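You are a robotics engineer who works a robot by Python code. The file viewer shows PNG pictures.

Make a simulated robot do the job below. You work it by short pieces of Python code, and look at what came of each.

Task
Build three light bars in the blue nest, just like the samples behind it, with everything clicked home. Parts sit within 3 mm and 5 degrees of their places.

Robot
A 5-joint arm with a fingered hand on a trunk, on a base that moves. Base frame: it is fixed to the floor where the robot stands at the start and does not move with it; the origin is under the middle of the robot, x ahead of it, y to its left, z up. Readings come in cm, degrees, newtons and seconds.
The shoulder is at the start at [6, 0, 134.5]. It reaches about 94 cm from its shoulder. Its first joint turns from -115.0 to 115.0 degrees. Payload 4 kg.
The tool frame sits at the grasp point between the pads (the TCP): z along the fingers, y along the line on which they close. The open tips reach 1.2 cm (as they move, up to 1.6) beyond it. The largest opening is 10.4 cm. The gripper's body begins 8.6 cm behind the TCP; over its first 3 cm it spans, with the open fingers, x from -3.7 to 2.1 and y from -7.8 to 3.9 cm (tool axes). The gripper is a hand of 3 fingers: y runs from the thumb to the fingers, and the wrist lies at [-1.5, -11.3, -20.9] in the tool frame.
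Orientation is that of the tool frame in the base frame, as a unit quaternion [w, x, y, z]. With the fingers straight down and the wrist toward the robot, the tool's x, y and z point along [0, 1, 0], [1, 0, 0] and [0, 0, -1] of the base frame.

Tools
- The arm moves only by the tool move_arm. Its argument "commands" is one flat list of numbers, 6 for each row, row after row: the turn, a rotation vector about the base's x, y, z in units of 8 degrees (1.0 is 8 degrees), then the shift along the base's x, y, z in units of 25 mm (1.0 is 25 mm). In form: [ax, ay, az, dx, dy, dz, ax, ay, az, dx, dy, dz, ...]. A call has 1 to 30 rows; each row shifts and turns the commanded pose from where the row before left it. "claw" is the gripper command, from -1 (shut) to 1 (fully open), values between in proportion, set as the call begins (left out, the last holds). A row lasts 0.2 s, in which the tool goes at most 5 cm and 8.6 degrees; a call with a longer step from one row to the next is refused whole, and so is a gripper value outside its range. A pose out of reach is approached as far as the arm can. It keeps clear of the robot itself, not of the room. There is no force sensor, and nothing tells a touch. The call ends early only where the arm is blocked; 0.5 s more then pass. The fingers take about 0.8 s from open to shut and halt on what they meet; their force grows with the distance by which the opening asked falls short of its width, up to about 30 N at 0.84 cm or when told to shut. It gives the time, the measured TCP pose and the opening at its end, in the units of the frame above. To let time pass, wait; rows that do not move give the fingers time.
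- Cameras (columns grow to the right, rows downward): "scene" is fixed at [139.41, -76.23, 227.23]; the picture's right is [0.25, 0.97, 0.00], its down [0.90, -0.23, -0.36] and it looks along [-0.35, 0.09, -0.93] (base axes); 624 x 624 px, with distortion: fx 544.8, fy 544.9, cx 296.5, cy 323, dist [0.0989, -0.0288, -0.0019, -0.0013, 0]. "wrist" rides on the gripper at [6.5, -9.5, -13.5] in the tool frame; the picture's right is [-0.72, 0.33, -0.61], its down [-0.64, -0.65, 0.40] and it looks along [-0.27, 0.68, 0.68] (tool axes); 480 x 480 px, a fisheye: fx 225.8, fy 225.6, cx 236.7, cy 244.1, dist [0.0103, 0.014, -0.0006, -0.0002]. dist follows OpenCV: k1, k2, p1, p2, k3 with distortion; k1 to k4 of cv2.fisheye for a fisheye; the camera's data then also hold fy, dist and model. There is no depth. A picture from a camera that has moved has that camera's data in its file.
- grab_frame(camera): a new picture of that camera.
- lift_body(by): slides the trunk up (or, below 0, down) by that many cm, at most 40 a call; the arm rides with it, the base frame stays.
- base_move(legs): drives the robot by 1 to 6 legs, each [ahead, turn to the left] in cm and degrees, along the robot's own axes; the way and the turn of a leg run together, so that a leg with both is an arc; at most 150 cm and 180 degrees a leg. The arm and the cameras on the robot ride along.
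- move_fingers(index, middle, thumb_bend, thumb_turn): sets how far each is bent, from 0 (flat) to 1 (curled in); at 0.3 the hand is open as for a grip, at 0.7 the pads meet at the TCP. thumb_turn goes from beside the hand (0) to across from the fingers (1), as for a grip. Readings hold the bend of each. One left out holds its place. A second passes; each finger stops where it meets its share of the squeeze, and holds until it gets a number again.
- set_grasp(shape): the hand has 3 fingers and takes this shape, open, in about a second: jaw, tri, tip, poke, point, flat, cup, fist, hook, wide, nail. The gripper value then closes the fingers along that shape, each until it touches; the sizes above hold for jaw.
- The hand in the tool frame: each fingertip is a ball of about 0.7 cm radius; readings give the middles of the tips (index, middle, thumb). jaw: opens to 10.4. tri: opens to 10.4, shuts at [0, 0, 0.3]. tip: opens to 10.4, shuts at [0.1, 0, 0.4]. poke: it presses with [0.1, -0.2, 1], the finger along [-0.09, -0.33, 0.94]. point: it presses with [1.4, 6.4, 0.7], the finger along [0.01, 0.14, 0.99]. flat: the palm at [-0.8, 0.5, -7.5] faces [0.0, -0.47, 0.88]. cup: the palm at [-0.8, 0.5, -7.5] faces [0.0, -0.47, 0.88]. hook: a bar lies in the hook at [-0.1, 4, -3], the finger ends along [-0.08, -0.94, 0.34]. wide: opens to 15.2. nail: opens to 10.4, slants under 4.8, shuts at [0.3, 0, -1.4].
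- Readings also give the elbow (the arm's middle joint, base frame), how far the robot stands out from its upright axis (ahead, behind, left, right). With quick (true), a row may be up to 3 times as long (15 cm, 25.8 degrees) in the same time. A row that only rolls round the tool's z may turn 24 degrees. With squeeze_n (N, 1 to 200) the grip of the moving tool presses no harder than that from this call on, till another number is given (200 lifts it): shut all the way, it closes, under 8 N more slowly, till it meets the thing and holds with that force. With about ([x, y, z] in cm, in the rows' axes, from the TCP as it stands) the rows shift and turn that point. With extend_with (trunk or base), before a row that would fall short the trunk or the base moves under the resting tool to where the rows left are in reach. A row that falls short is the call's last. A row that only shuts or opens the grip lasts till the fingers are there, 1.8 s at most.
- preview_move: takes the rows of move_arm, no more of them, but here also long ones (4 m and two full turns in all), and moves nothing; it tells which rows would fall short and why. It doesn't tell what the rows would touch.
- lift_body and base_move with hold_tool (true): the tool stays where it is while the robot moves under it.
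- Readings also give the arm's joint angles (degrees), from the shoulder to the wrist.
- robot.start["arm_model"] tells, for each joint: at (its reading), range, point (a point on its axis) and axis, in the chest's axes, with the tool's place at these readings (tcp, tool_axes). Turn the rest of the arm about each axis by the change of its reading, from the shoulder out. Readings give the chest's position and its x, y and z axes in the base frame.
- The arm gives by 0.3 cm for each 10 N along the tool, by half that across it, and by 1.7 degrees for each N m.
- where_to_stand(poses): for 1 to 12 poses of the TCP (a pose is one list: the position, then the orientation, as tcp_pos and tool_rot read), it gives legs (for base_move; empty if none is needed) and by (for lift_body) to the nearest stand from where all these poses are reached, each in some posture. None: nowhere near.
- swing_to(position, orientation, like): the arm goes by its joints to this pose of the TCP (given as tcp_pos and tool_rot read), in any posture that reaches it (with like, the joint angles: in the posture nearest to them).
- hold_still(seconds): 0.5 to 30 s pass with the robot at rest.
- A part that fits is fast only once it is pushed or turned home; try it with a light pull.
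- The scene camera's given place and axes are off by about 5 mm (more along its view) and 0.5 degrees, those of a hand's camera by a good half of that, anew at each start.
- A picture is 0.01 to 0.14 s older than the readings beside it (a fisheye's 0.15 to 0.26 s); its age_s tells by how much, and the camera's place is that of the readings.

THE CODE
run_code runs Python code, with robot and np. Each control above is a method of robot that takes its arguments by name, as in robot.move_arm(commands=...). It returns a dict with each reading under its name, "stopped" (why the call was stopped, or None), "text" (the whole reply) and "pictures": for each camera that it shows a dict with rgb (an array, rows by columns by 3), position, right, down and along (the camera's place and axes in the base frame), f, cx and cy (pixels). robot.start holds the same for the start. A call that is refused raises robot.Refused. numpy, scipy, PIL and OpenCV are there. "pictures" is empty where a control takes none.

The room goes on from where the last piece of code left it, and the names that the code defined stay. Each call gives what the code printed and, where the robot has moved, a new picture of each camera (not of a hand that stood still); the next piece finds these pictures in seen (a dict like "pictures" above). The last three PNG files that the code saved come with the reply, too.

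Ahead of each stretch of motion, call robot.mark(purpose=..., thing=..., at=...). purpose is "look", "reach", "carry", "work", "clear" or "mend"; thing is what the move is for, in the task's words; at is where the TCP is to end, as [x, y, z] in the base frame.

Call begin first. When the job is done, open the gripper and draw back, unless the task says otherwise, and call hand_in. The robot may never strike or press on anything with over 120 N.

Request:
begin()

```text
The code runs in /workdir/runs/start0.
clock: 0.0
tcp_pos: [36.86, 24.71, 102.13]
tool_rot: [0.096, 0.45, 0.858, 0.227]
finger_gap: 10.37
shape: jaw
bend: [0.3, 0.3, 0.3, 0.97]
fingertips: [[0.68, 5.8, 0.24], [-1.12, 5.91, 0.43], [0.08, -5.95, 0.17]]
joint angles: [-36.2, 59.0, 0.0, 146.0, 0.0, -90.7, 2.5]
elbow: [30.69, 18.27, 148.83]
trunk travel left (down, up): [-85.8, 13.2]
robot x, y, heading: [0.07, -0.06, 0.1]
stands out: [43.1, 28.6, 32.6, 32.6]
chest position: [-0.05, 0.11, 134.49]
chest axes: [[1.0, 0.0, 0.0], [0.0, 1.0, -0.0002], [0.0, 0.0002, 1.0]]
at 0 s; pictures: scene, wrist
```

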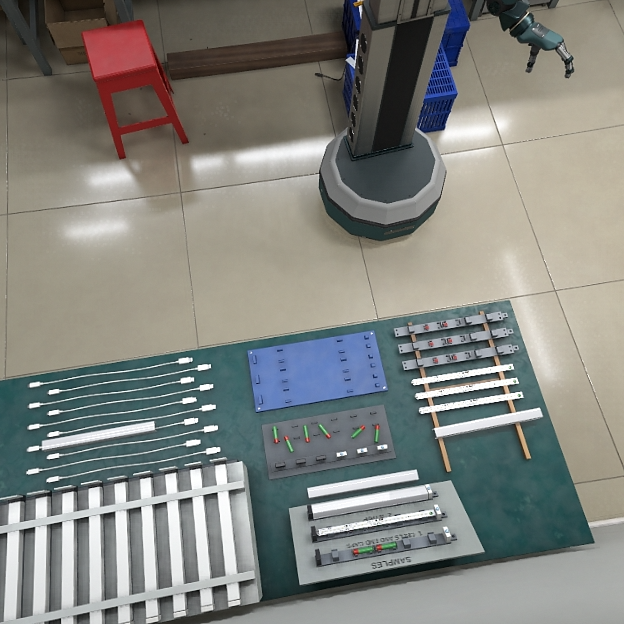

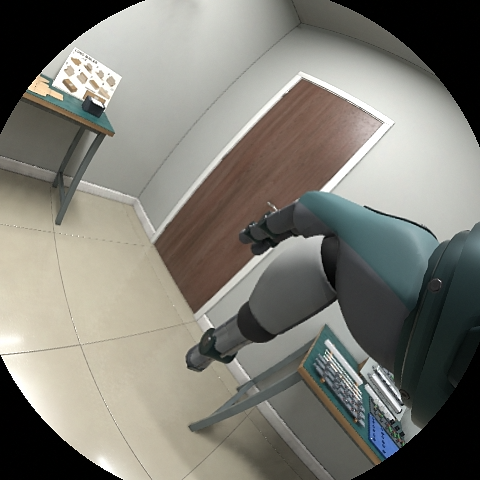

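```python
import numpy as np, cv2
from PIL import Image
S=robot.start
print(S.keys())
for k in S:
    if k not in('pictures','text'): print(k,S[k])
for c,p in S['pictures'].items():
    print(c,{k:v for k,v in p.items() if k!='rgb'})
im=S['pictures']['scene']['rgb']
def crop(im,x0,y0,x1,y1,s,name):
    c=cv2.resize(np.ascontiguousarray(im[y0:y1,x0:x1]),None,fx=s,fy=s,interpolation=cv2.INTER_CUBIC)
    Image.fromarray(c).save(name)
crop(im,240,320,410,490,6,'a.png')
crop(im,380,290,560,480,6,'b.png')
crop(im,280,455,500,595,6,'c.png')
```

```text
dict_keys(['stopped', 'text', 'clock', 'tcp_pos', 'tool_rot', 'finger_gap', 'shape', 'bend', 'fingertips', 'joint angles', 'elbow', 'trunk travel left (down, up)', 'robot x, y, heading', 'stands out', 'chest position', 'chest axes', 'pictures', 'arm_model'])
stopped None
clock 0.0
tcp_pos [36.86, 24.71, 102.13]
tool_rot [0.096, 0.45, 0.858, 0.227]
finger_gap 10.37
shape jaw
bend [0.3, 0.3, 0.3, 0.97]
fingertips [[0.68, 5.8, 0.24], [-1.12, 5.91, 0.43], [0.08, -5.95, 0.17]]
joint angles [-36.2, 59.0, 0.0, 146.0, 0.0, -90.7, 2.5]
elbow [30.69, 18.27, 148.83]
trunk travel left (down, up) [-85.8, 13.2]
robot x, y, heading [0.07, -0.06, 0.1]
stands out [43.1, 28.6, 32.6, 32.6]
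chest position [-0.05, 0.11, 134.49]
chest axes [[1.0, 0.0, 0.0], [0.0, 1.0, -0.0002], [0.0, 0.0002, 1.0]]
arm_model {'at': [-36.23, 59.03, 0.0, 146.04, 0.0, -90.66, 2.49], 'range': [[-112.0, 112.0], [-18.0, 155.0], [0.0, 0.0], [2.0, 147.0], [0.0, 0.0], [-115.0, 115.0], [-172.0, 172.0]], 'point': [[6.0, -0.02, -9.99], [6.0, -0.02, 0.01], [13.04, 5.14, 5.25], [31.02, 18.31, 14.27], [29.87, 17.47, 2.41], [21.63, 11.44, -19.44], [26.77, 15.2, -22.33]], 'axis': [[0.0, 0.0002, -1.0], [-0.591, 0.8066, 0.0001], [0.0, 0.0, 0.0], [-0.591, 0.8066, 0.0001], [0.0, 0.0, 0.0], [-0.591, 0.8066, 0.0001], [0.7346, 0.5383, -0.4131]], 'slides': [False, False, False, False, False, False, False], 'tcp': [36.79, 24.6, -32.31], 'tool_axes': [[-0.576, 0.8165, 0.0397], [0.7285, 0.4907, 0.478], [0.3708, 0.3043, -0.8775]]}
scene {'position': array([139.41, -76.23, 227.23]), 'right': array([0.2465, 0.9692, 0.    ]), 'down': array([ 0.9044, -0.23  , -0.3595]), 'along': array([-0.3484,  0.0886, -0.9331]), 'f': 544.8, 'cx': 296.5, 'cy': 323.0, 'fy': 544.9, 'dist': array([ 0.0989, -0.0288, -0.0019, -0.0013,  0.    ]), 'model': 'radial', 'age_s': 0.074}
wrist {'position': array([ 21.27,  21.3 , 109.71]), 'right': array([ 0.4256, -0.6126,  0.666 ]), 'down': array([ 0.0443, -0.721 , -0.6916]), 'along': array([ 0.9039,  0.3238, -0.2796]), 'f': 225.8, 'cx': 236.7, 'cy': 244.1, 'fy': 225.6, 'dist': array([ 0.0103,  0.014 , -0.0006, -0.0002]), 'model': 'fisheye', 'age_s': 0.203}
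at 0 s; pictures: a.png, b.png, c.png
```

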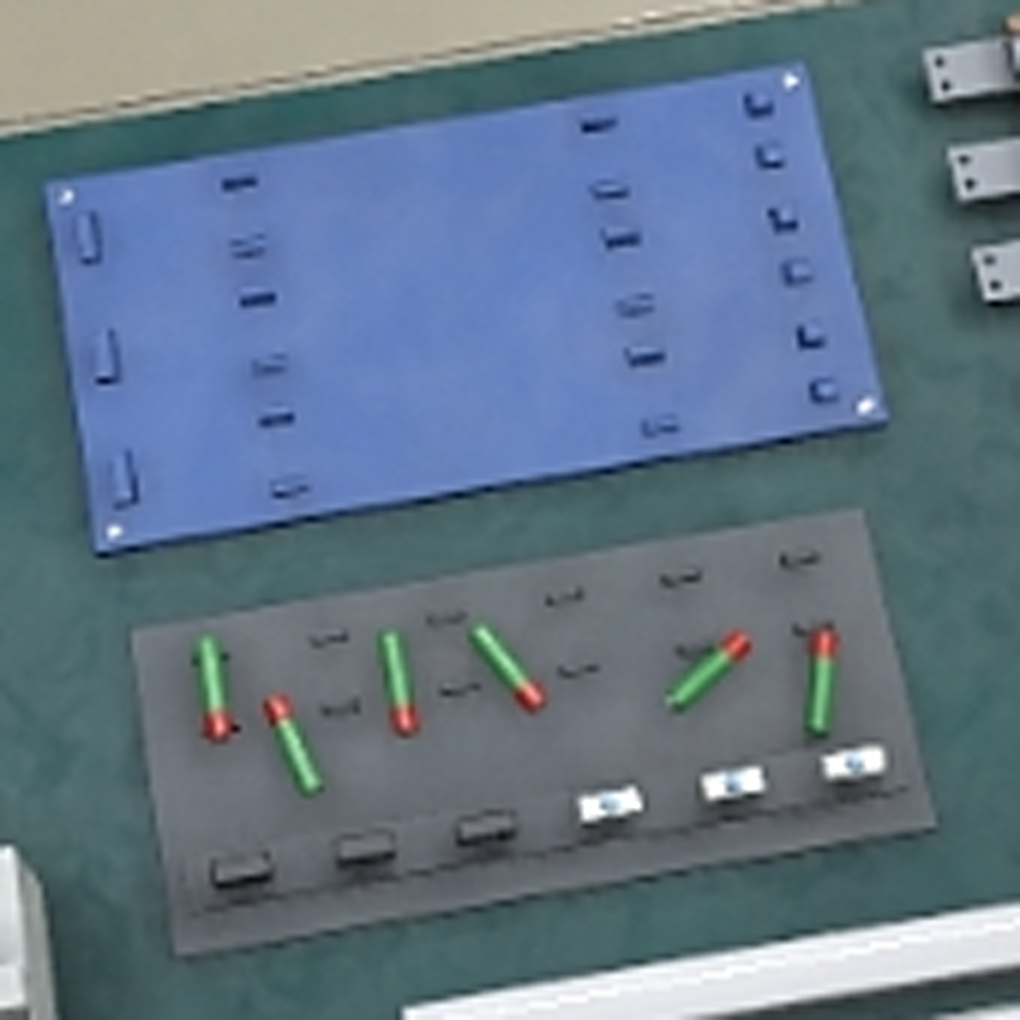

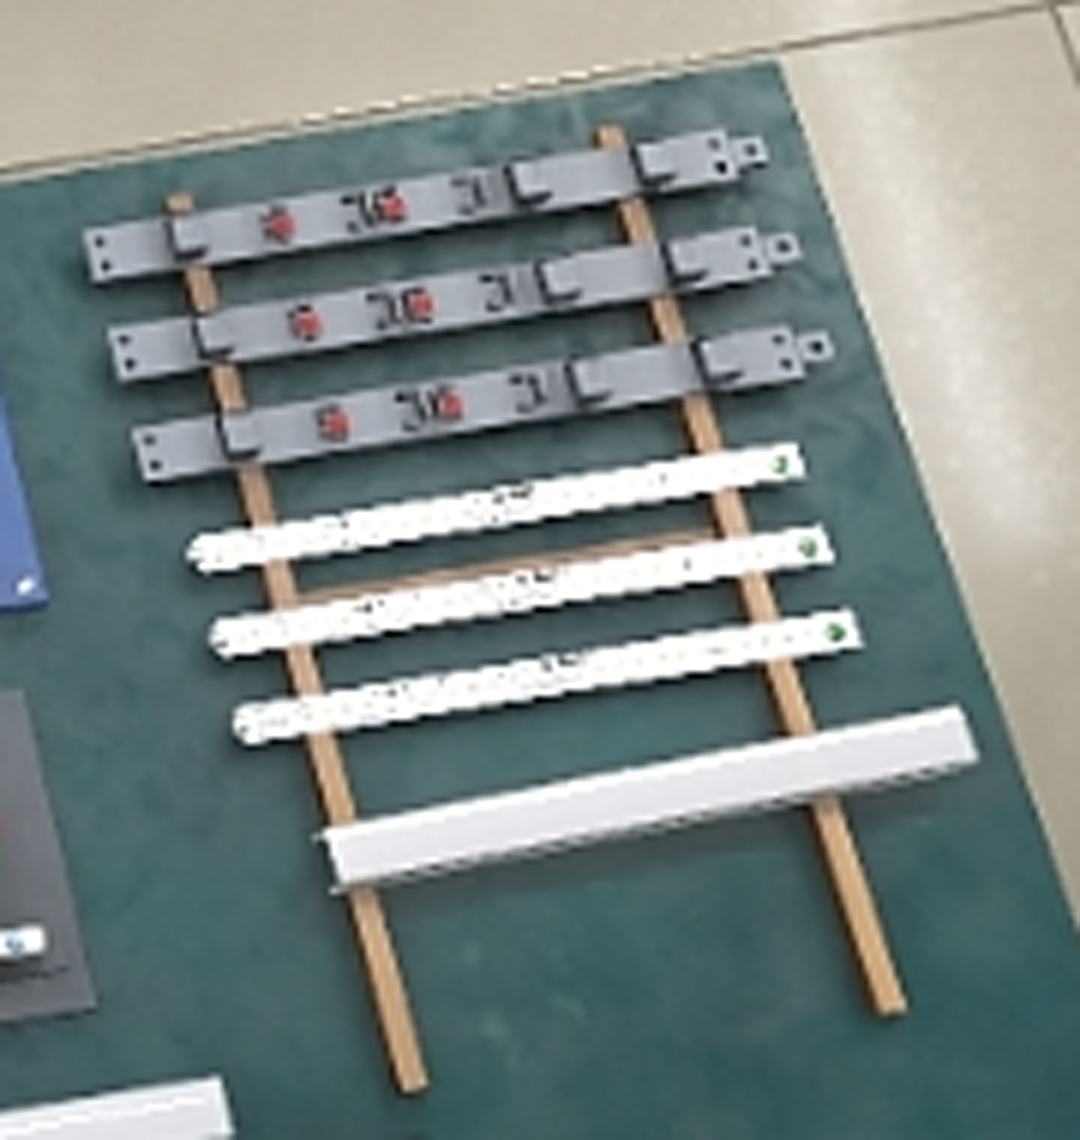

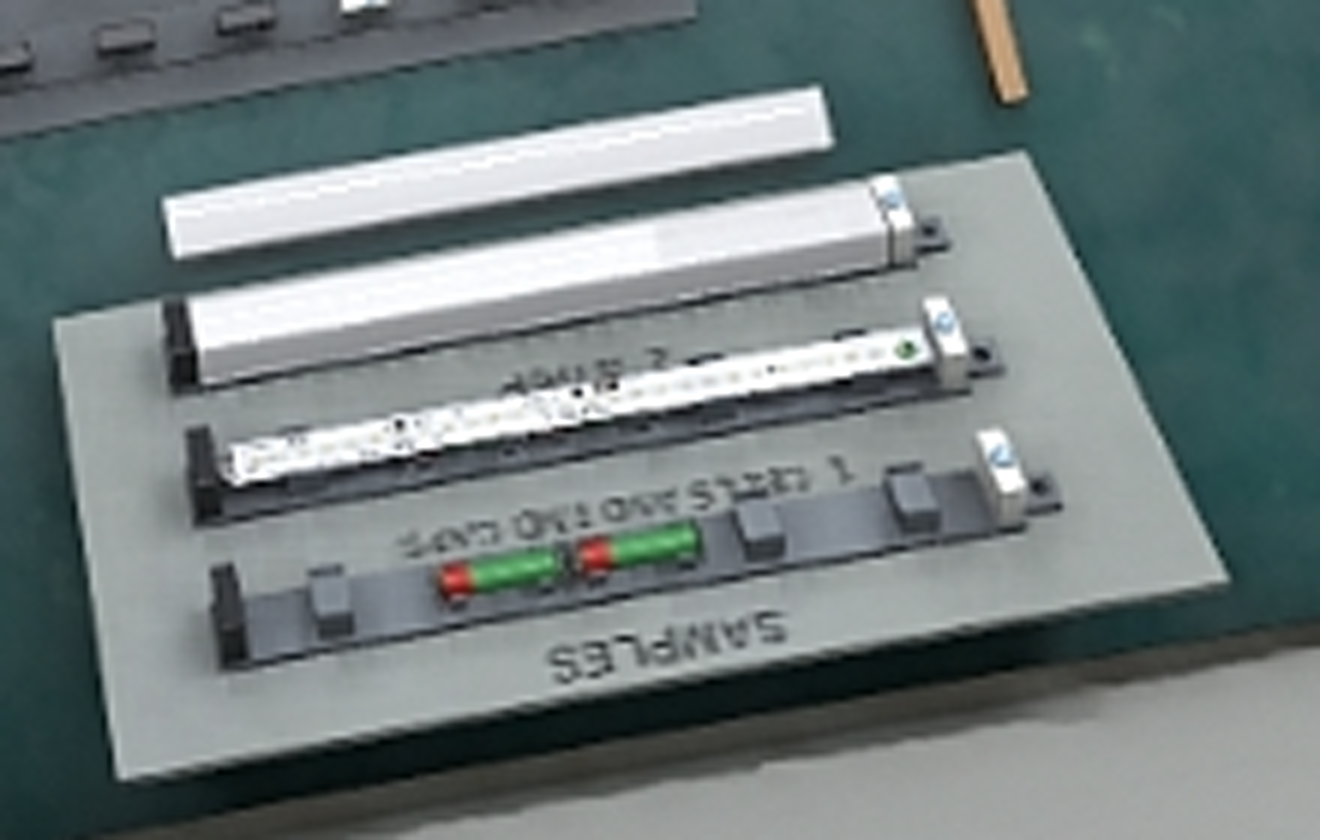

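```python
import time
fr=[robot.grab_frame(camera='scene') for i in range(8)]
print(fr[0].keys(), fr[-1].get('clock'))
ims=np.array([f['pictures']['scene']['rgb'] for f in fr]).astype(float)
print(ims.std(0).mean())
avg0=ims.mean(0).round().astype(np.uint8)
crop(avg0,0,340,280,624,4,'a.png')
crop(avg0,0,0,624,624,2,'b.png')
```

```text
dict_keys(['stopped', 'text', 'taken', 'pictures']) None
0.6915732849852927
at 0 s; pictures: a.png, b.png
```

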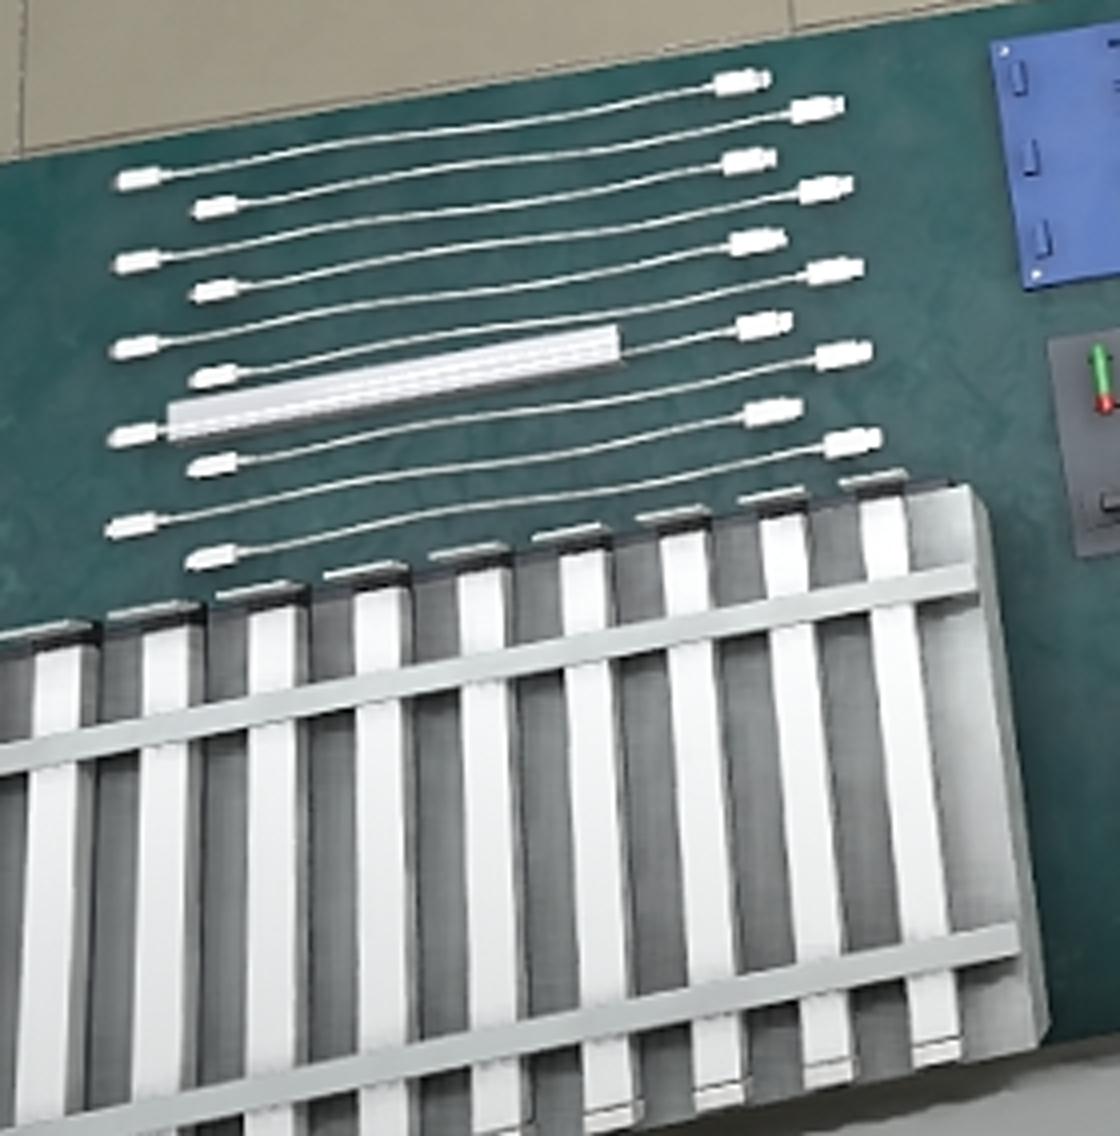

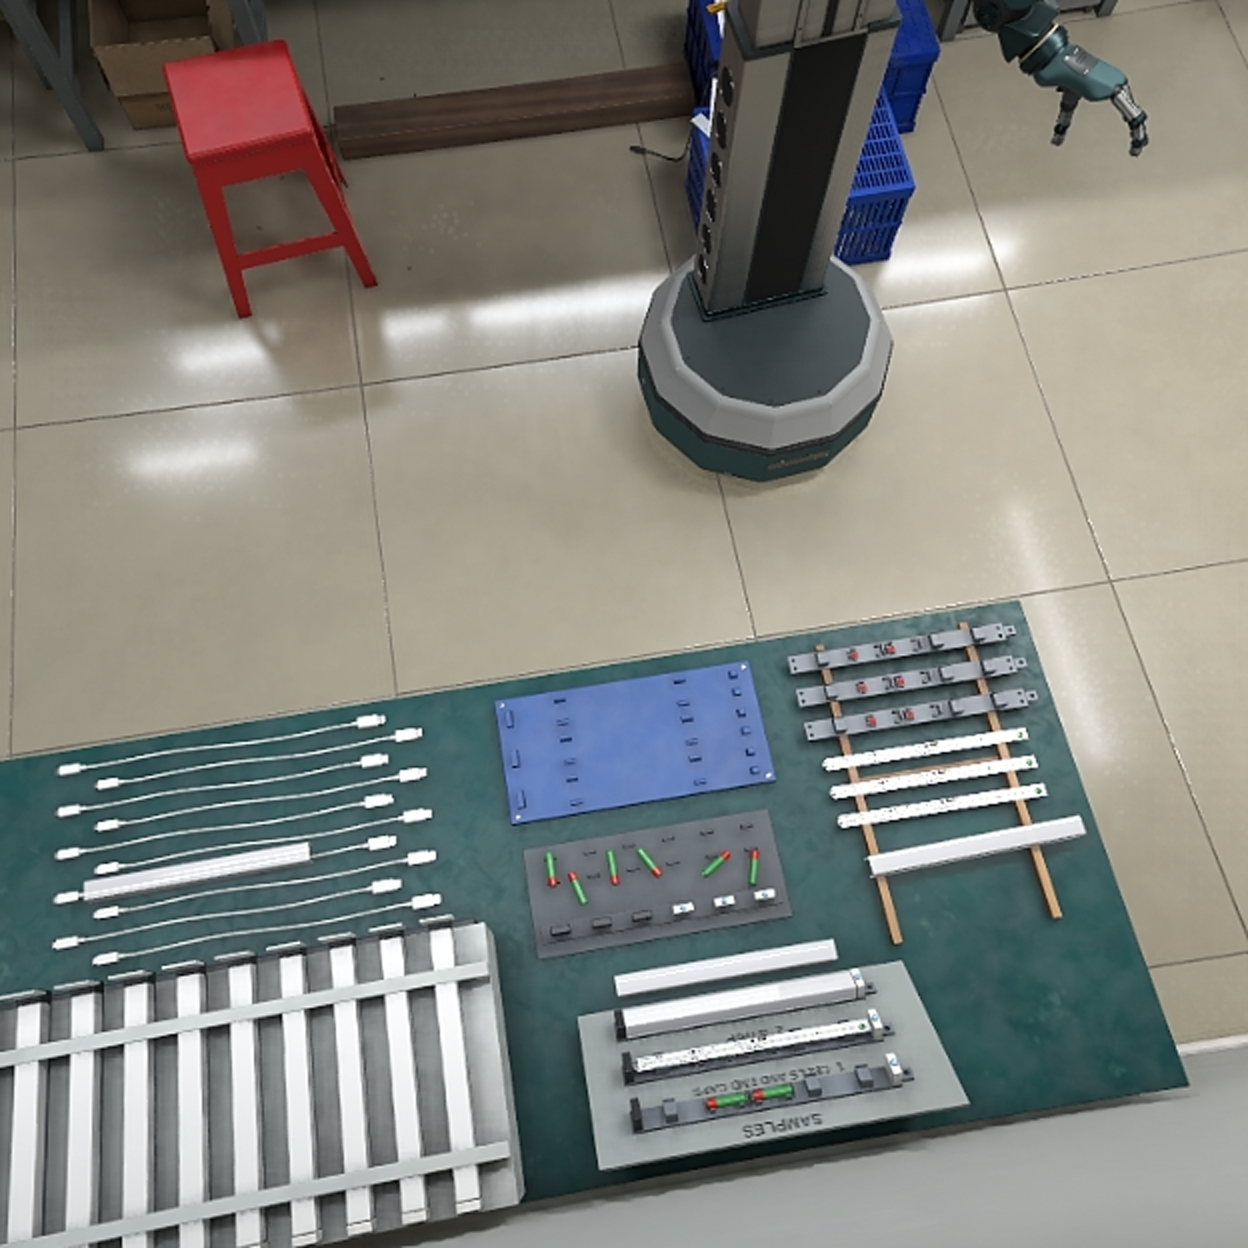

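```python
from scipy.spatial.transform import Rotation as Rot
def camR(p):
    M=np.array([p['right'],p['down'],p['along']],float).T
    U,_,Vt=np.linalg.svd(M); return U@Vt
def camK(p): return np.array([[p['f'],0,p['cx']],[0,p['fy'],p['cy']],[0,0,1.]])
def rays(p,uv):
    uv=np.array(uv,float).reshape(-1,1,2)
    if p['model']=='fisheye':
        xd=(uv[:,0,0]-p['cx'])/p['f']; yd=(uv[:,0,1]-p['cy'])/p['fy']
        rd=np.hypot(xd,yd); th=rd.copy(); k=p['dist']
        for i in range(20):
            th=rd/(1+k[0]*th**2+k[1]*th**4+k[2]*th**6+k[3]*th**8)
        s=np.sin(th)/np.maximum(rd,1e-9)
        d=np.c_[xd*s,yd*s,np.cos(th)]
    else:
        n=cv2.undistortPoints(uv,camK(p),np.array(p['dist'],float))[:,0]
        d=np.c_[n,np.ones(len(n))]
    d=d@camR(p).T
    return d/np.linalg.norm(d,axis=1)[:,None]
def proj(p,P):
    P=np.array(P,float); sh=P.shape[:-1]
    q=(P.reshape(-1,3)-p['position'])@camR(p); k=p['dist']
    if p['model']=='fisheye':
        r=np.hypot(q[:,0],q[:,1]); th=np.arctan2(r,q[:,2])
        td=th*(1+k[0]*th**2+k[1]*th**4+k[2]*th**6+k[3]*th**8)
        s=td/np.maximum(r,1e-9); x=q[:,0]*s; y=q[:,1]*s
    else:
        a=q[:,0]/q[:,2]; b=q[:,1]/q[:,2]; r2=a*a+b*b
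        g=1+k[0]*r2+k[1]*r2**2+k[4]*r2**3
        x=a*g+2*k[2]*a*b+k[3]*(r2+2*a*a); y=b*g+k[2]*(r2+2*b*b)+2*k[3]*a*b
    return np.c_[x*p['f']+p['cx'],y*p['fy']+p['cy']].reshape(sh+(2,))
def onz(p,uv,z):
    d=rays(p,uv); t=(z-p['position'][2])/d[:,2]
    return p['position']+d*t[:,None]
def tri(obs):
    A=np.zeros((3,3));b=np.zeros(3)
    for p,uv in obs:
        d=rays(p,[uv])[0]; M=np.eye(3)-np.outer(d,d); A+=M; b+=M@p['position']
    X=np.linalg.solve(A,b)
    return X,[np.round(proj(p,X)-np.array(uv),2) for p,uv in obs]
def un(uv,x0,y0,s): return (np.array(uv,float)+0.5)/s-0.5+[x0,y0]
np.set_printoptions(precision=2,suppress=True,linewidth=160)
SC=dict(S['pictures']['scene']); SC['rgb']=avg0
W0=S['pictures']['wrist']
crop(W0['rgb'],180,310,420,480,5,'a.png')
```

```text
at 0 s; pictures: a.png
```

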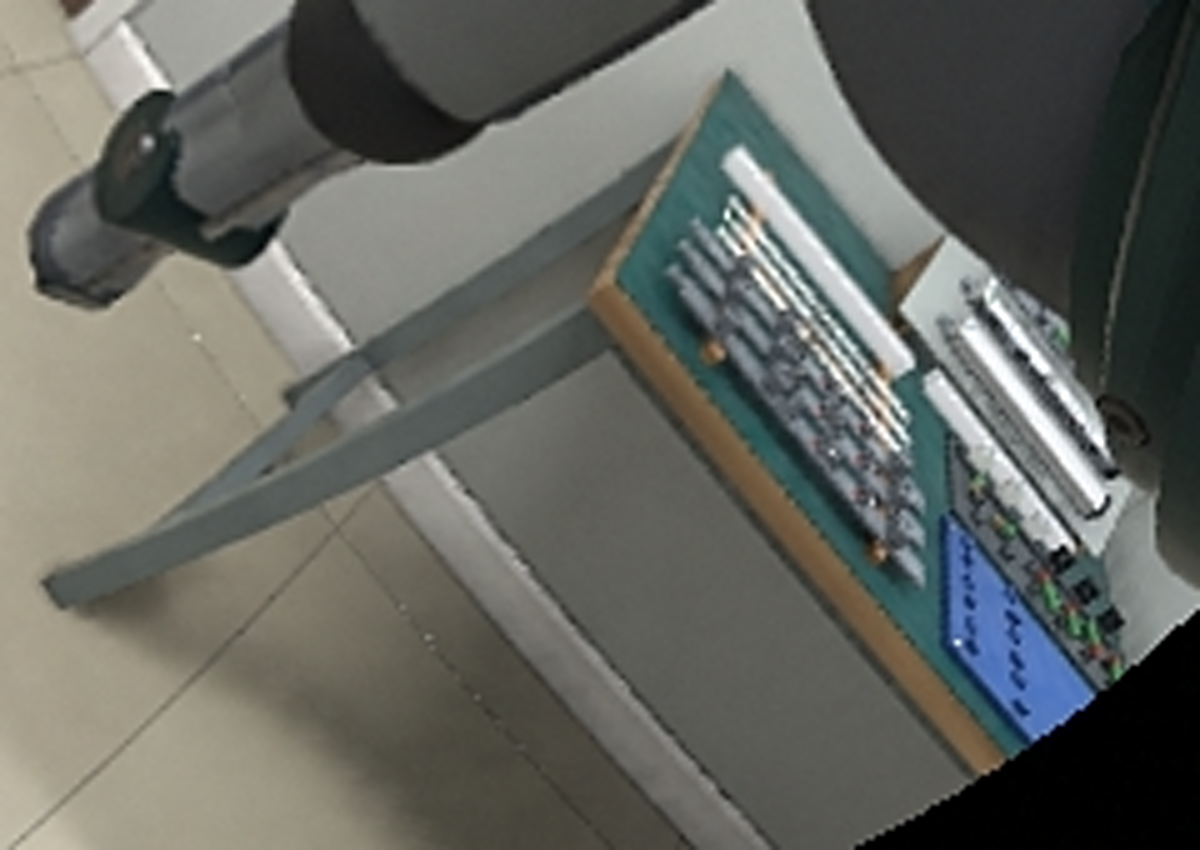

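```python
w=lambda u,v:un([u,v],180,310,5)
print(tri([(W0,w(612,282)),(SC,un([779,62],380,290,6))]))
print(tri([(W0,w(729,68)),(SC,un([1189,1085],0,0,2))]))
print(tri([(W0,w(947,643)),(SC,un([803,64],240,320,6))]))
print(tri([(W0,w(946,513)),(SC,un([887,419],240,320,6))]))
print(tri([(W0,w(957,643)),(SC,un([791,80],240,320,6))]))
print(tri([(W0,w(945,237)),(SC,un([1228,580],280,455,6))]))
print(tri([(W0,w(900,305)),(SC,un([1025,152],280,455,6))]))
print('leg',onz(W0,[w(55,592),w(290,400)],0))
```

```text
(array([91.99,  0.33, 77.77]), [array([-0.17, -0.76]), array([-1.01, -0.03])])
(array([158.  ,  -5.42,  77.87]), [array([-0.1 , -0.55]), array([-1.64, -0.13])])
(array([ 91.63, -40.99,  78.57]), [array([0.04, 0.07]), array([0.1 , 0.05])])
(array([109.4 , -42.51,  78.77]), [array([-0.  , -0.01]), array([-0.01, -0.01])])
(array([ 92.31, -41.94,  78.88]), [array([-0.08, -0.15]), array([-0.22, -0.1 ])])
(array([152.17, -36.36,  86.57]), [array([-0.98, -3.26]), array([-9.44, -2.38])])
(array([136.22, -34.69,  80.51]), [array([-0.04, -0.12]), array([-0.28, -0.07])])
leg [[ 98.61  -4.28   0.  ]
 [151.28  -8.7    0.  ]]
at 0 s; pictures: none, as the robot has not moved
```

```python
ZT=77.7
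for n,uv in dict(nearR=un([779,62],380,290,6),farR=un([1189,1085],0,0,2),nearL=[0,380],farL=un([520,1205],0,0,2)).items():
    print(n,onz(SC,[uv],ZT))
def ortho(p,x0,x1,y0,y1,z,s,name=None,ang=0,org=(0,0),grid=5):
    # picture: columns = y (increasing right), rows = x (increasing down), in a frame turned by ang about org
    xs=np.arange(x0,x1,1/s); ys=np.arange(y0,y1,1/s)
    Y,X=np.meshgrid(ys,xs); c,sn=np.cos(np.radians(ang)),np.sin(np.radians(ang))
    P=np.stack([org[0]+c*X-sn*Y,org[1]+sn*X+c*Y,np.full_like(X,z)],-1)
    uv=proj(p,P).astype(np.float32)
    o=cv2.remap(p['rgb'],uv[...,0],uv[...,1],cv2.INTER_CUBIC)
    if grid:
        ov=o.copy()
        for x in np.arange(np.ceil(x0/grid)*grid,x1,grid):
            r=int(round((x-x0)*s)); cv2.line(ov,(0,r),(o.shape[1],r),(255,255,0),1); cv2.putText(o,'%g'%round(x,2),(2,r-2),0,0.45,(255,0,255),1); cv2.putText(ov,'%g'%round(x,2),(2,r-2),0,0.45,(255,0,255),1)
        for y in np.arange(np.ceil(y0/grid)*grid,y1,grid):
            r=int(round((y-y0)*s)); cv2.line(ov,(r,0),(r,o.shape[0]),(255,255,0),1); cv2.putText(o,'%g'%round(y,2),(r+2,12),0,0.45,(255,0,255),1); cv2.putText(ov,'%g'%round(y,2),(r+2,12),0,0.45,(255,0,255),1)
        o=cv2.addWeighted(o,0.75,ov,0.25,0)
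    if name: Image.fromarray(o).save(name)
    return o
ortho(SC,75,165,-150,10,78.3,9,'a.png',grid=10)
print(onz(SC,[un([1180,1060],0,0,2),un([1248,1045],0,0,2)],0), onz(SC,[un([240,316],0,0,2),un([372,285],0,0,2),un([345,158],0,0,2)],0))
```

```text
nearR [[92.05  0.65 77.7 ]]
farR [[158.14  -4.96  77.7 ]]
nearL [[  79.85 -145.3    77.7 ]]
farL [[151.42 -88.39  77.7 ]]
[[163.53  32.44   0.  ]
 [163.91  45.8    0.  ]] [[ -51.82 -117.81    0.  ]
 [ -53.56  -84.62    0.  ]
 [ -94.42  -83.94    0.  ]]
at 0 s; pictures: a.png
```

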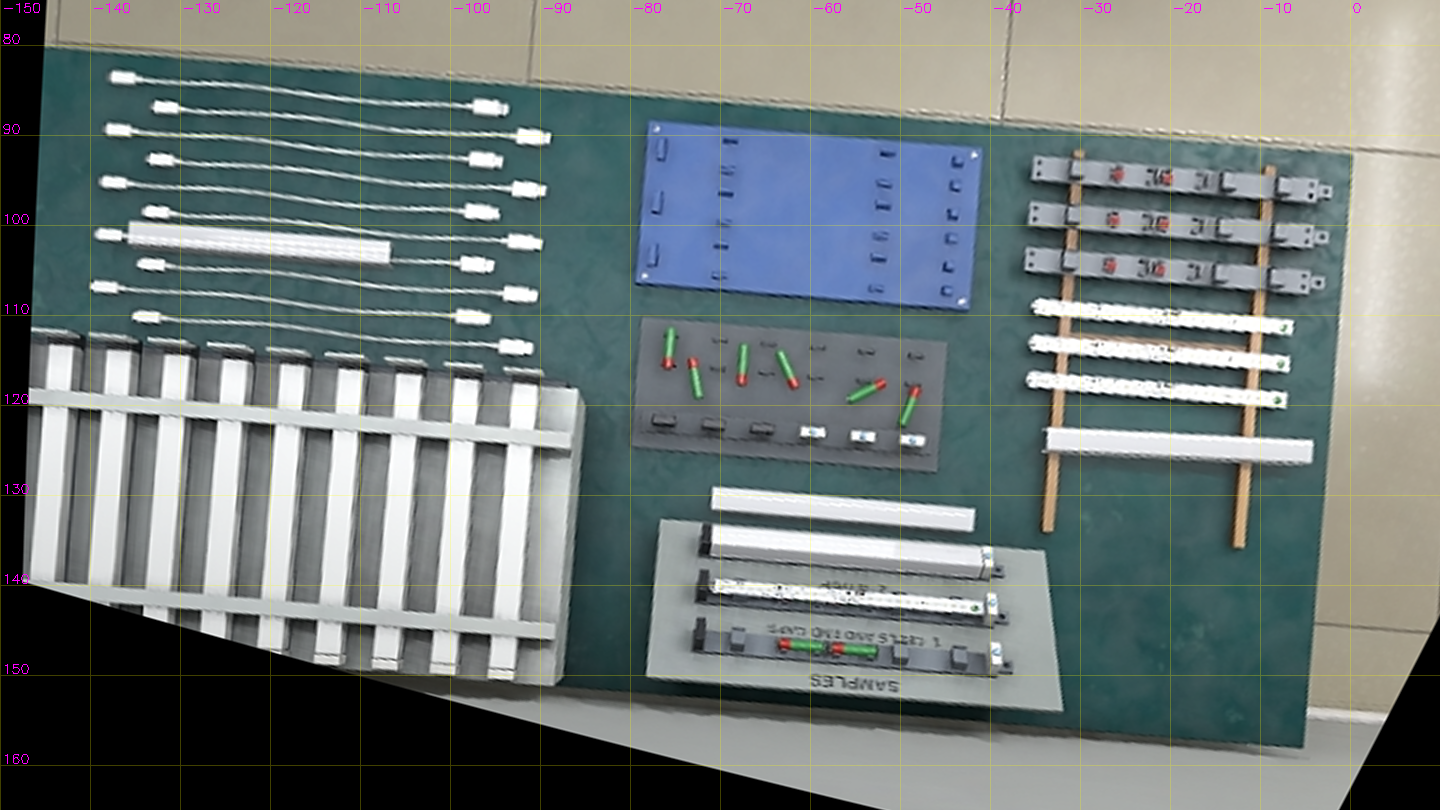

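```python
ANG=-4.8; ORG=np.array([92.05,0.65])
RT=Rot.from_euler('z',ANG,degrees=True).as_matrix()
def T2B(p):
    p=np.array(p,float); return p@RT.T+np.r_[ORG,0]
def B2T(p):
    p=np.array(p,float); return (p-np.r_[ORG,0])@RT
def orthoT(p,u0,u1,v0,v1,z,s,name=None,grid=2): return ortho(p,u0,u1,v0,v1,z,s,name,ANG,ORG,grid)
orthoT(SC,0,42,-40,2,79.0,28,'a.png')
orthoT(SC,0,42,-82,-38,78.4,28,'b.png')
orthoT(SC,38,66,-78,-30,82,28,'c.png')
```

```text
at 0 s; pictures: a.png, b.png, c.png
```

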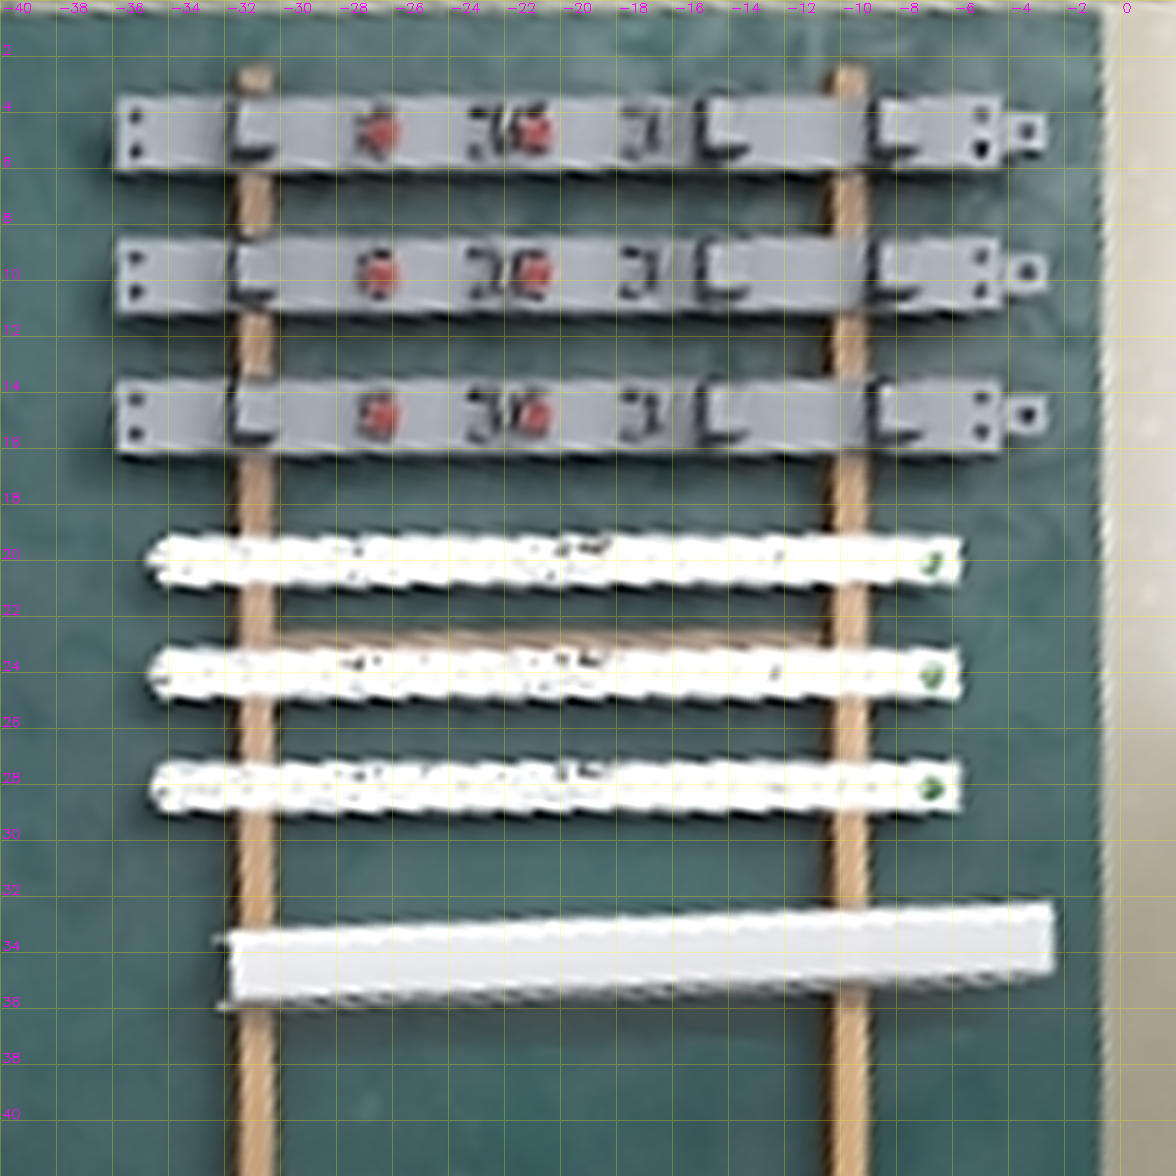

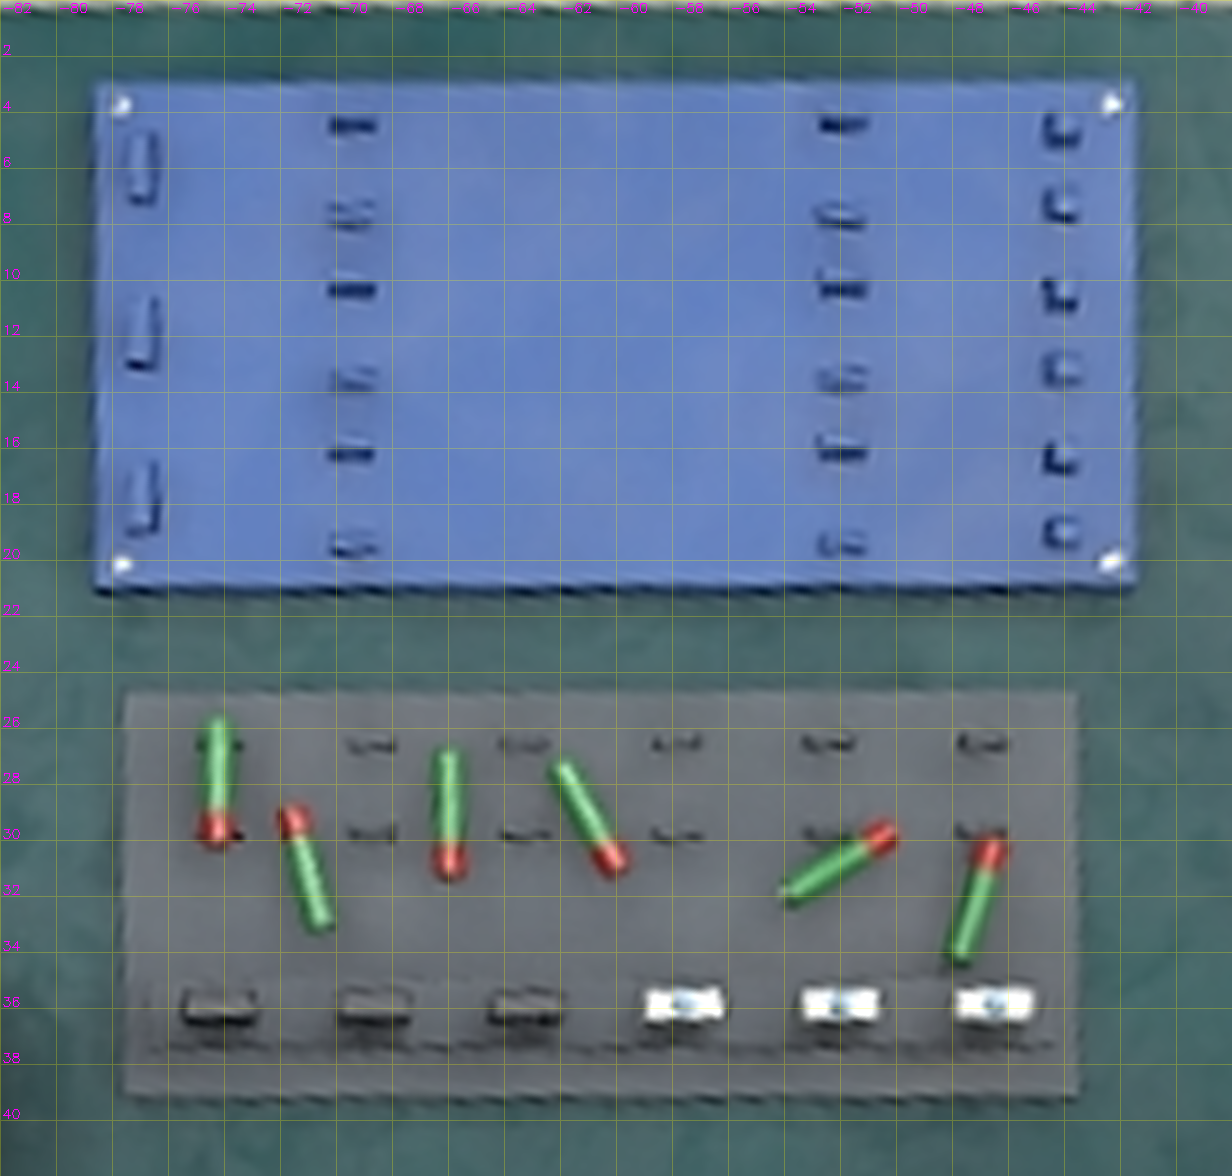

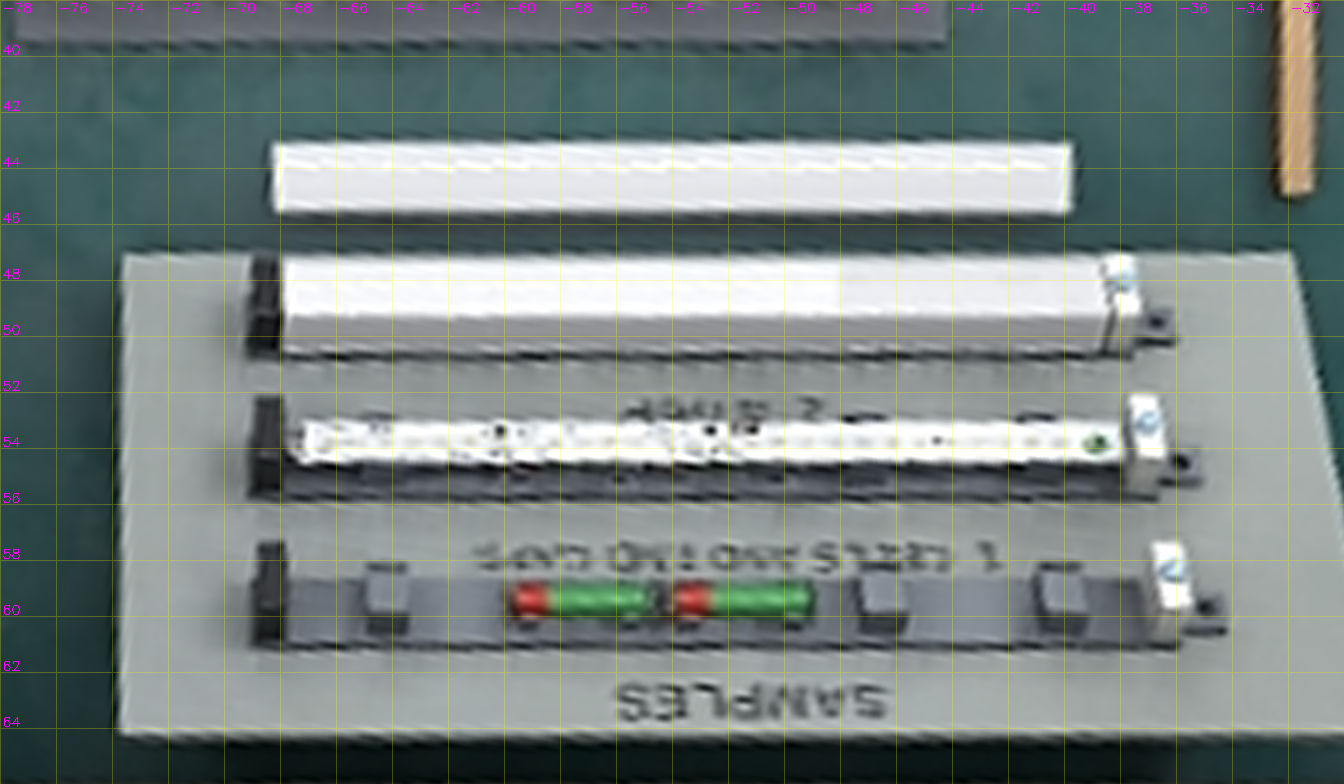

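```python
AM=S['arm_model']
def qR(q): return Rot.from_quat([q[1],q[2],q[3],q[0]]).as_matrix()
def Rq(R):
    q=Rot.from_matrix(R).as_quat(); return [float(q[3]),float(q[0]),float(q[1]),float(q[2])]
TA=np.array(AM['tool_axes']).T
U_,_,V_=np.linalg.svd(TA); TA=U_@V_
WT=TA.T@(np.array(AM['point'][5])-AM['tcp']); RA=TA.T@np.array(AM['axis'][6]); RA/=np.linalg.norm(RA)
print(WT,np.round(RA,4))
TH0=np.degrees(np.arctan2(RA[1],RA[2])); CS,SN=RA[2],RA[1]
def fk(q):
    R=np.eye(3);t=np.zeros(3)
    for i in [0,1,3,5,6]:
        a=np.array(AM['axis'][i]);a/=np.linalg.norm(a);p=np.array(AM['point'][i])
        Ri=Rot.from_rotvec(a*np.radians(q[i]-AM['at'][i])).as_matrix()
        t=t+R@(p-Ri@p);R=R@Ri
    return R@np.array(AM['tcp'])+t,R@TA
UP=np.array([0,0,1.])
def Rapt(al,th,ph):
    al,th,ph=np.radians([al,th,ph])
    er=np.array([np.cos(al),np.sin(al),0]);el=np.array([-np.sin(al),np.cos(al),0])
    r=np.sin(th)*er-np.cos(th)*UP;n0=np.cos(th)*er+np.sin(th)*UP
    n=np.cos(ph)*n0+np.sin(ph)*el
    y=SN*r+CS*n;z=CS*r-SN*n
    return np.array([np.cross(y,z),y,z]).T
def shoulder(st):
    return np.array(st['chest position'])+np.array(st['chest axes']).T@np.array([6,-0.02,0.01])
def Rat(p,th,ph,sh):
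    al=np.degrees(np.arctan2(p[1]-sh[1],p[0]-sh[0]))
    for i in range(40):
        R=Rapt(al,th,ph);w=p+R@WT
        al=0.5*al+0.5*np.degrees(np.arctan2(w[1]-sh[1],w[0]-sh[0]))
    return Rapt(al,th,ph),al
def apt(p,R,sh):
    w=p+R@WT;al=np.arctan2(w[1]-sh[1],w[0]-sh[0])
    er=np.array([np.cos(al),np.sin(al),0]);el=np.array([-np.sin(al),np.cos(al),0])
    r=R@RA;th=np.arctan2(r@er,-r[2]);n0=np.cos(th)*er+np.sin(th)*UP
    n=CS*R[:,1]-SN*R[:,2]
    return np.degrees([al,th,np.arctan2(n@el,n@n0),np.arcsin(r@el)])
print(apt(np.array(S['tcp_pos']),qR(S['tool_rot']),shoulder(S)),TH0)
print(T2B([-36,-15.6,0]))
p=T2B([4.7,-20.1,90]);R=Rapt(ANG,TH0,0)
print(robot.where_to_stand(poses=[list(p)+Rq(R)])['text'])
```

```text
[ -1.5  -11.35 -20.92] [-0.   0.6  0.8]
[36.02 65.48 -2.39  0.22] 37.00074689259631
[ 54.87 -11.88   0.  ]
legs: [[0.0, -26.6], [33.54, 0.0], [0.0, 26.6]]
by: 0.0
at 0 s; pictures: scene, wrist
```

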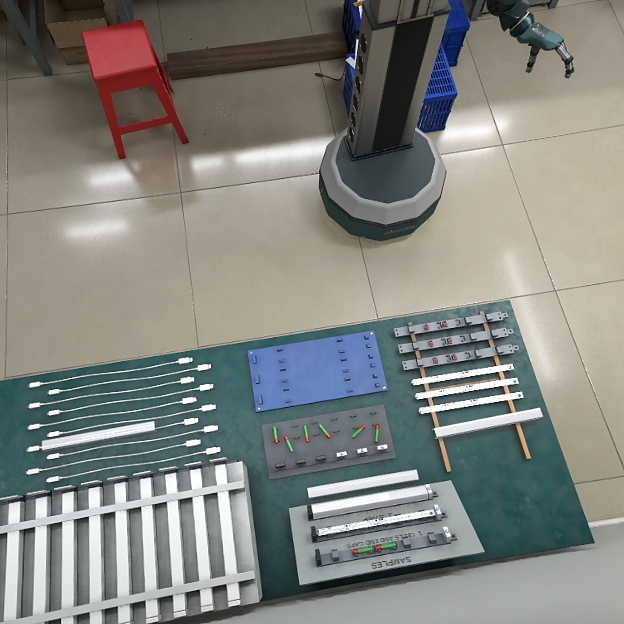

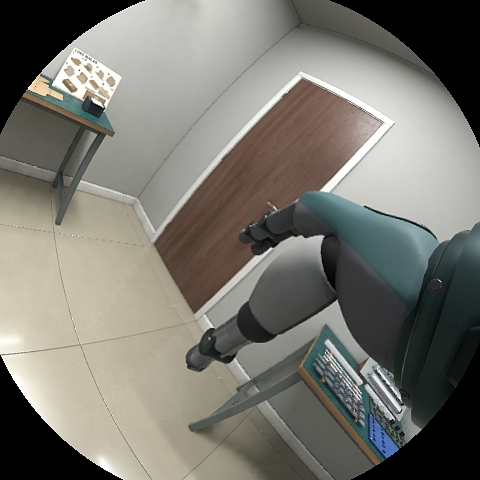

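```python
st=S; LOG=[]
def upd(r):
    global st
    st=r
    if r.get('stopped'): print('STOPPED:',r['stopped'])
    return r
def show(r=None):
    r=r or st
    p=np.array(r['tcp_pos']);R=qR(r['tool_rot']);sh=shoulder(r);b=r['robot x, y, heading']
    a=apt(p,R,sh);a[0]-=ANG
    print('t',r['clock'],'tcpT',B2T(p),'al,th,ph,off',a,'gap',r['finger_gap'],'shT',B2T(sh),'head',round(b[2]-ANG,2),'q',r['joint angles'])
robot.mark(purpose='reach',thing='first light bar base',at=list(T2B([4.7,-20.1,79.5])))
upd(robot.base_move(legs=[[43.9,0],[18.2,-94.8]]));print(st['text']);show()
```

```text
clock: 7.0
tcp_pos: [77.42, -50.13, 102.19]
tool_rot: [0.232, 0.935, 0.256, 0.084]
finger_gap: 10.37
shape: jaw
bend: [0.3, 0.3, 0.3, 0.97]
fingertips: [[0.68, 5.8, 0.24], [-1.12, 5.91, 0.43], [0.08, -5.95, 0.17]]
joint angles: [-36.2, 59.0, 0.0, 146.1, 0.0, -90.6, 2.5]
elbow: [71.63, -44.12, 148.76]
trunk travel left (down, up): [-85.8, 13.2]
robot x, y, heading: [55.36, -11.71, -93.9]
stands out: [43.1, 28.6, 32.6, 32.6]
chest position: [55.54, -11.75, 134.44]
chest axes: [[-0.0675, -0.9977, 0.0001], [0.9977, -0.0675, -0.0002], [0.0002, 0.0001, 1.0]]
t 7.0 tcpT [-10.33 -51.83 102.19] al,th,ph,off [-53.09  65.5   -2.38   0.06] gap 10.37 shT [-35.27 -21.41 134.45] head -89.1 q [-36.2, 59.0, 0.0, 146.1, 0.0, -90.6, 2.5]
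at 7 s; pictures: scene, wrist
```

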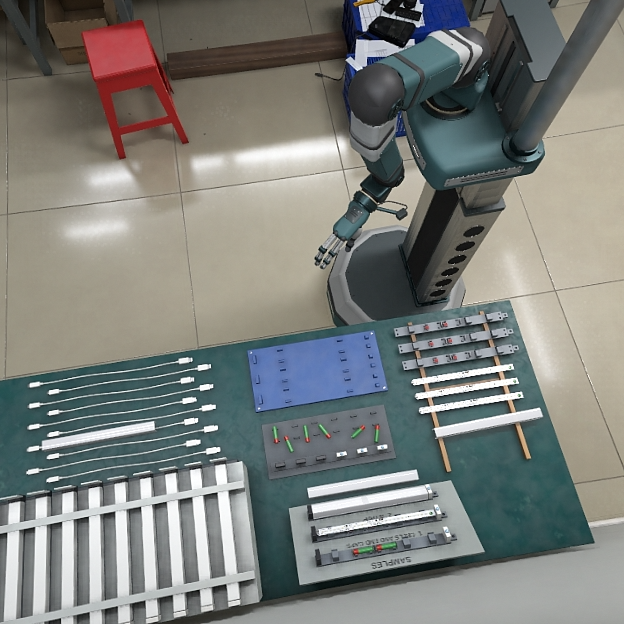

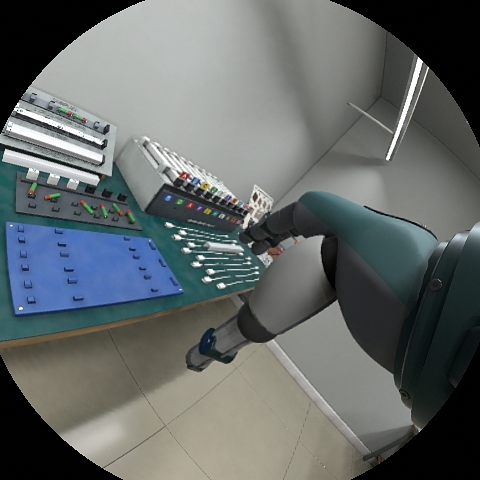

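```python
def snap(cam='wrist',n=3):
    fr=[robot.grab_frame(camera=cam)['pictures'][cam] for i in range(n)]
    p=dict(fr[-1]); p['rgb']=np.mean([f['rgb'] for f in fr],0).round().astype(np.uint8); p['st']={k:v for k,v in st.items() if k not in('pictures','text')}
    LOG.append(p); return p
def view(p,tgt,fov,name=None,n=1000,up=(0,0,1),h=None):
    # pinhole re-rendering of a picture, looking at tgt (bench axes), upright
    c=p['position'];a=T2B(tgt)-c;a/=np.linalg.norm(a);r=np.cross(a,RT@np.array(up,float));r/=np.linalg.norm(r);d=np.cross(a,r)
    h=h or n; f=n/2/np.tan(np.radians(fov/2))
    X,Y=np.meshgrid((np.arange(n)-(n-1)/2)/f,(np.arange(h)-(h-1)/2)/f)
    uv=proj(p,c+a+X[...,None]*r+Y[...,None]*d).astype(np.float32)
    o=cv2.remap(p['rgb'],uv[...,0],uv[...,1],cv2.INTER_CUBIC)
    if name: Image.fromarray(o).save(name)
    return dict(position=c,right=r,down=d,along=a,f=f,fy=f,cx=(n-1)/2,cy=(h-1)/2,dist=np.zeros(5),model='radial',rgb=o,src=p)
W1=snap()
print(W1['position'],seen['wrist']['position'],B2T(W1['position']))
view(W1,[25,-62,78],62,'a.png',1200);
view(W1,[20,-118,78],40,'b.png',1000);
```

```text
[ 75.22 -34.19 109.74] [ 75.22 -34.19 109.74] [-13.86 -36.13 109.74]
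at 7 s; pictures: a.png, b.png
```

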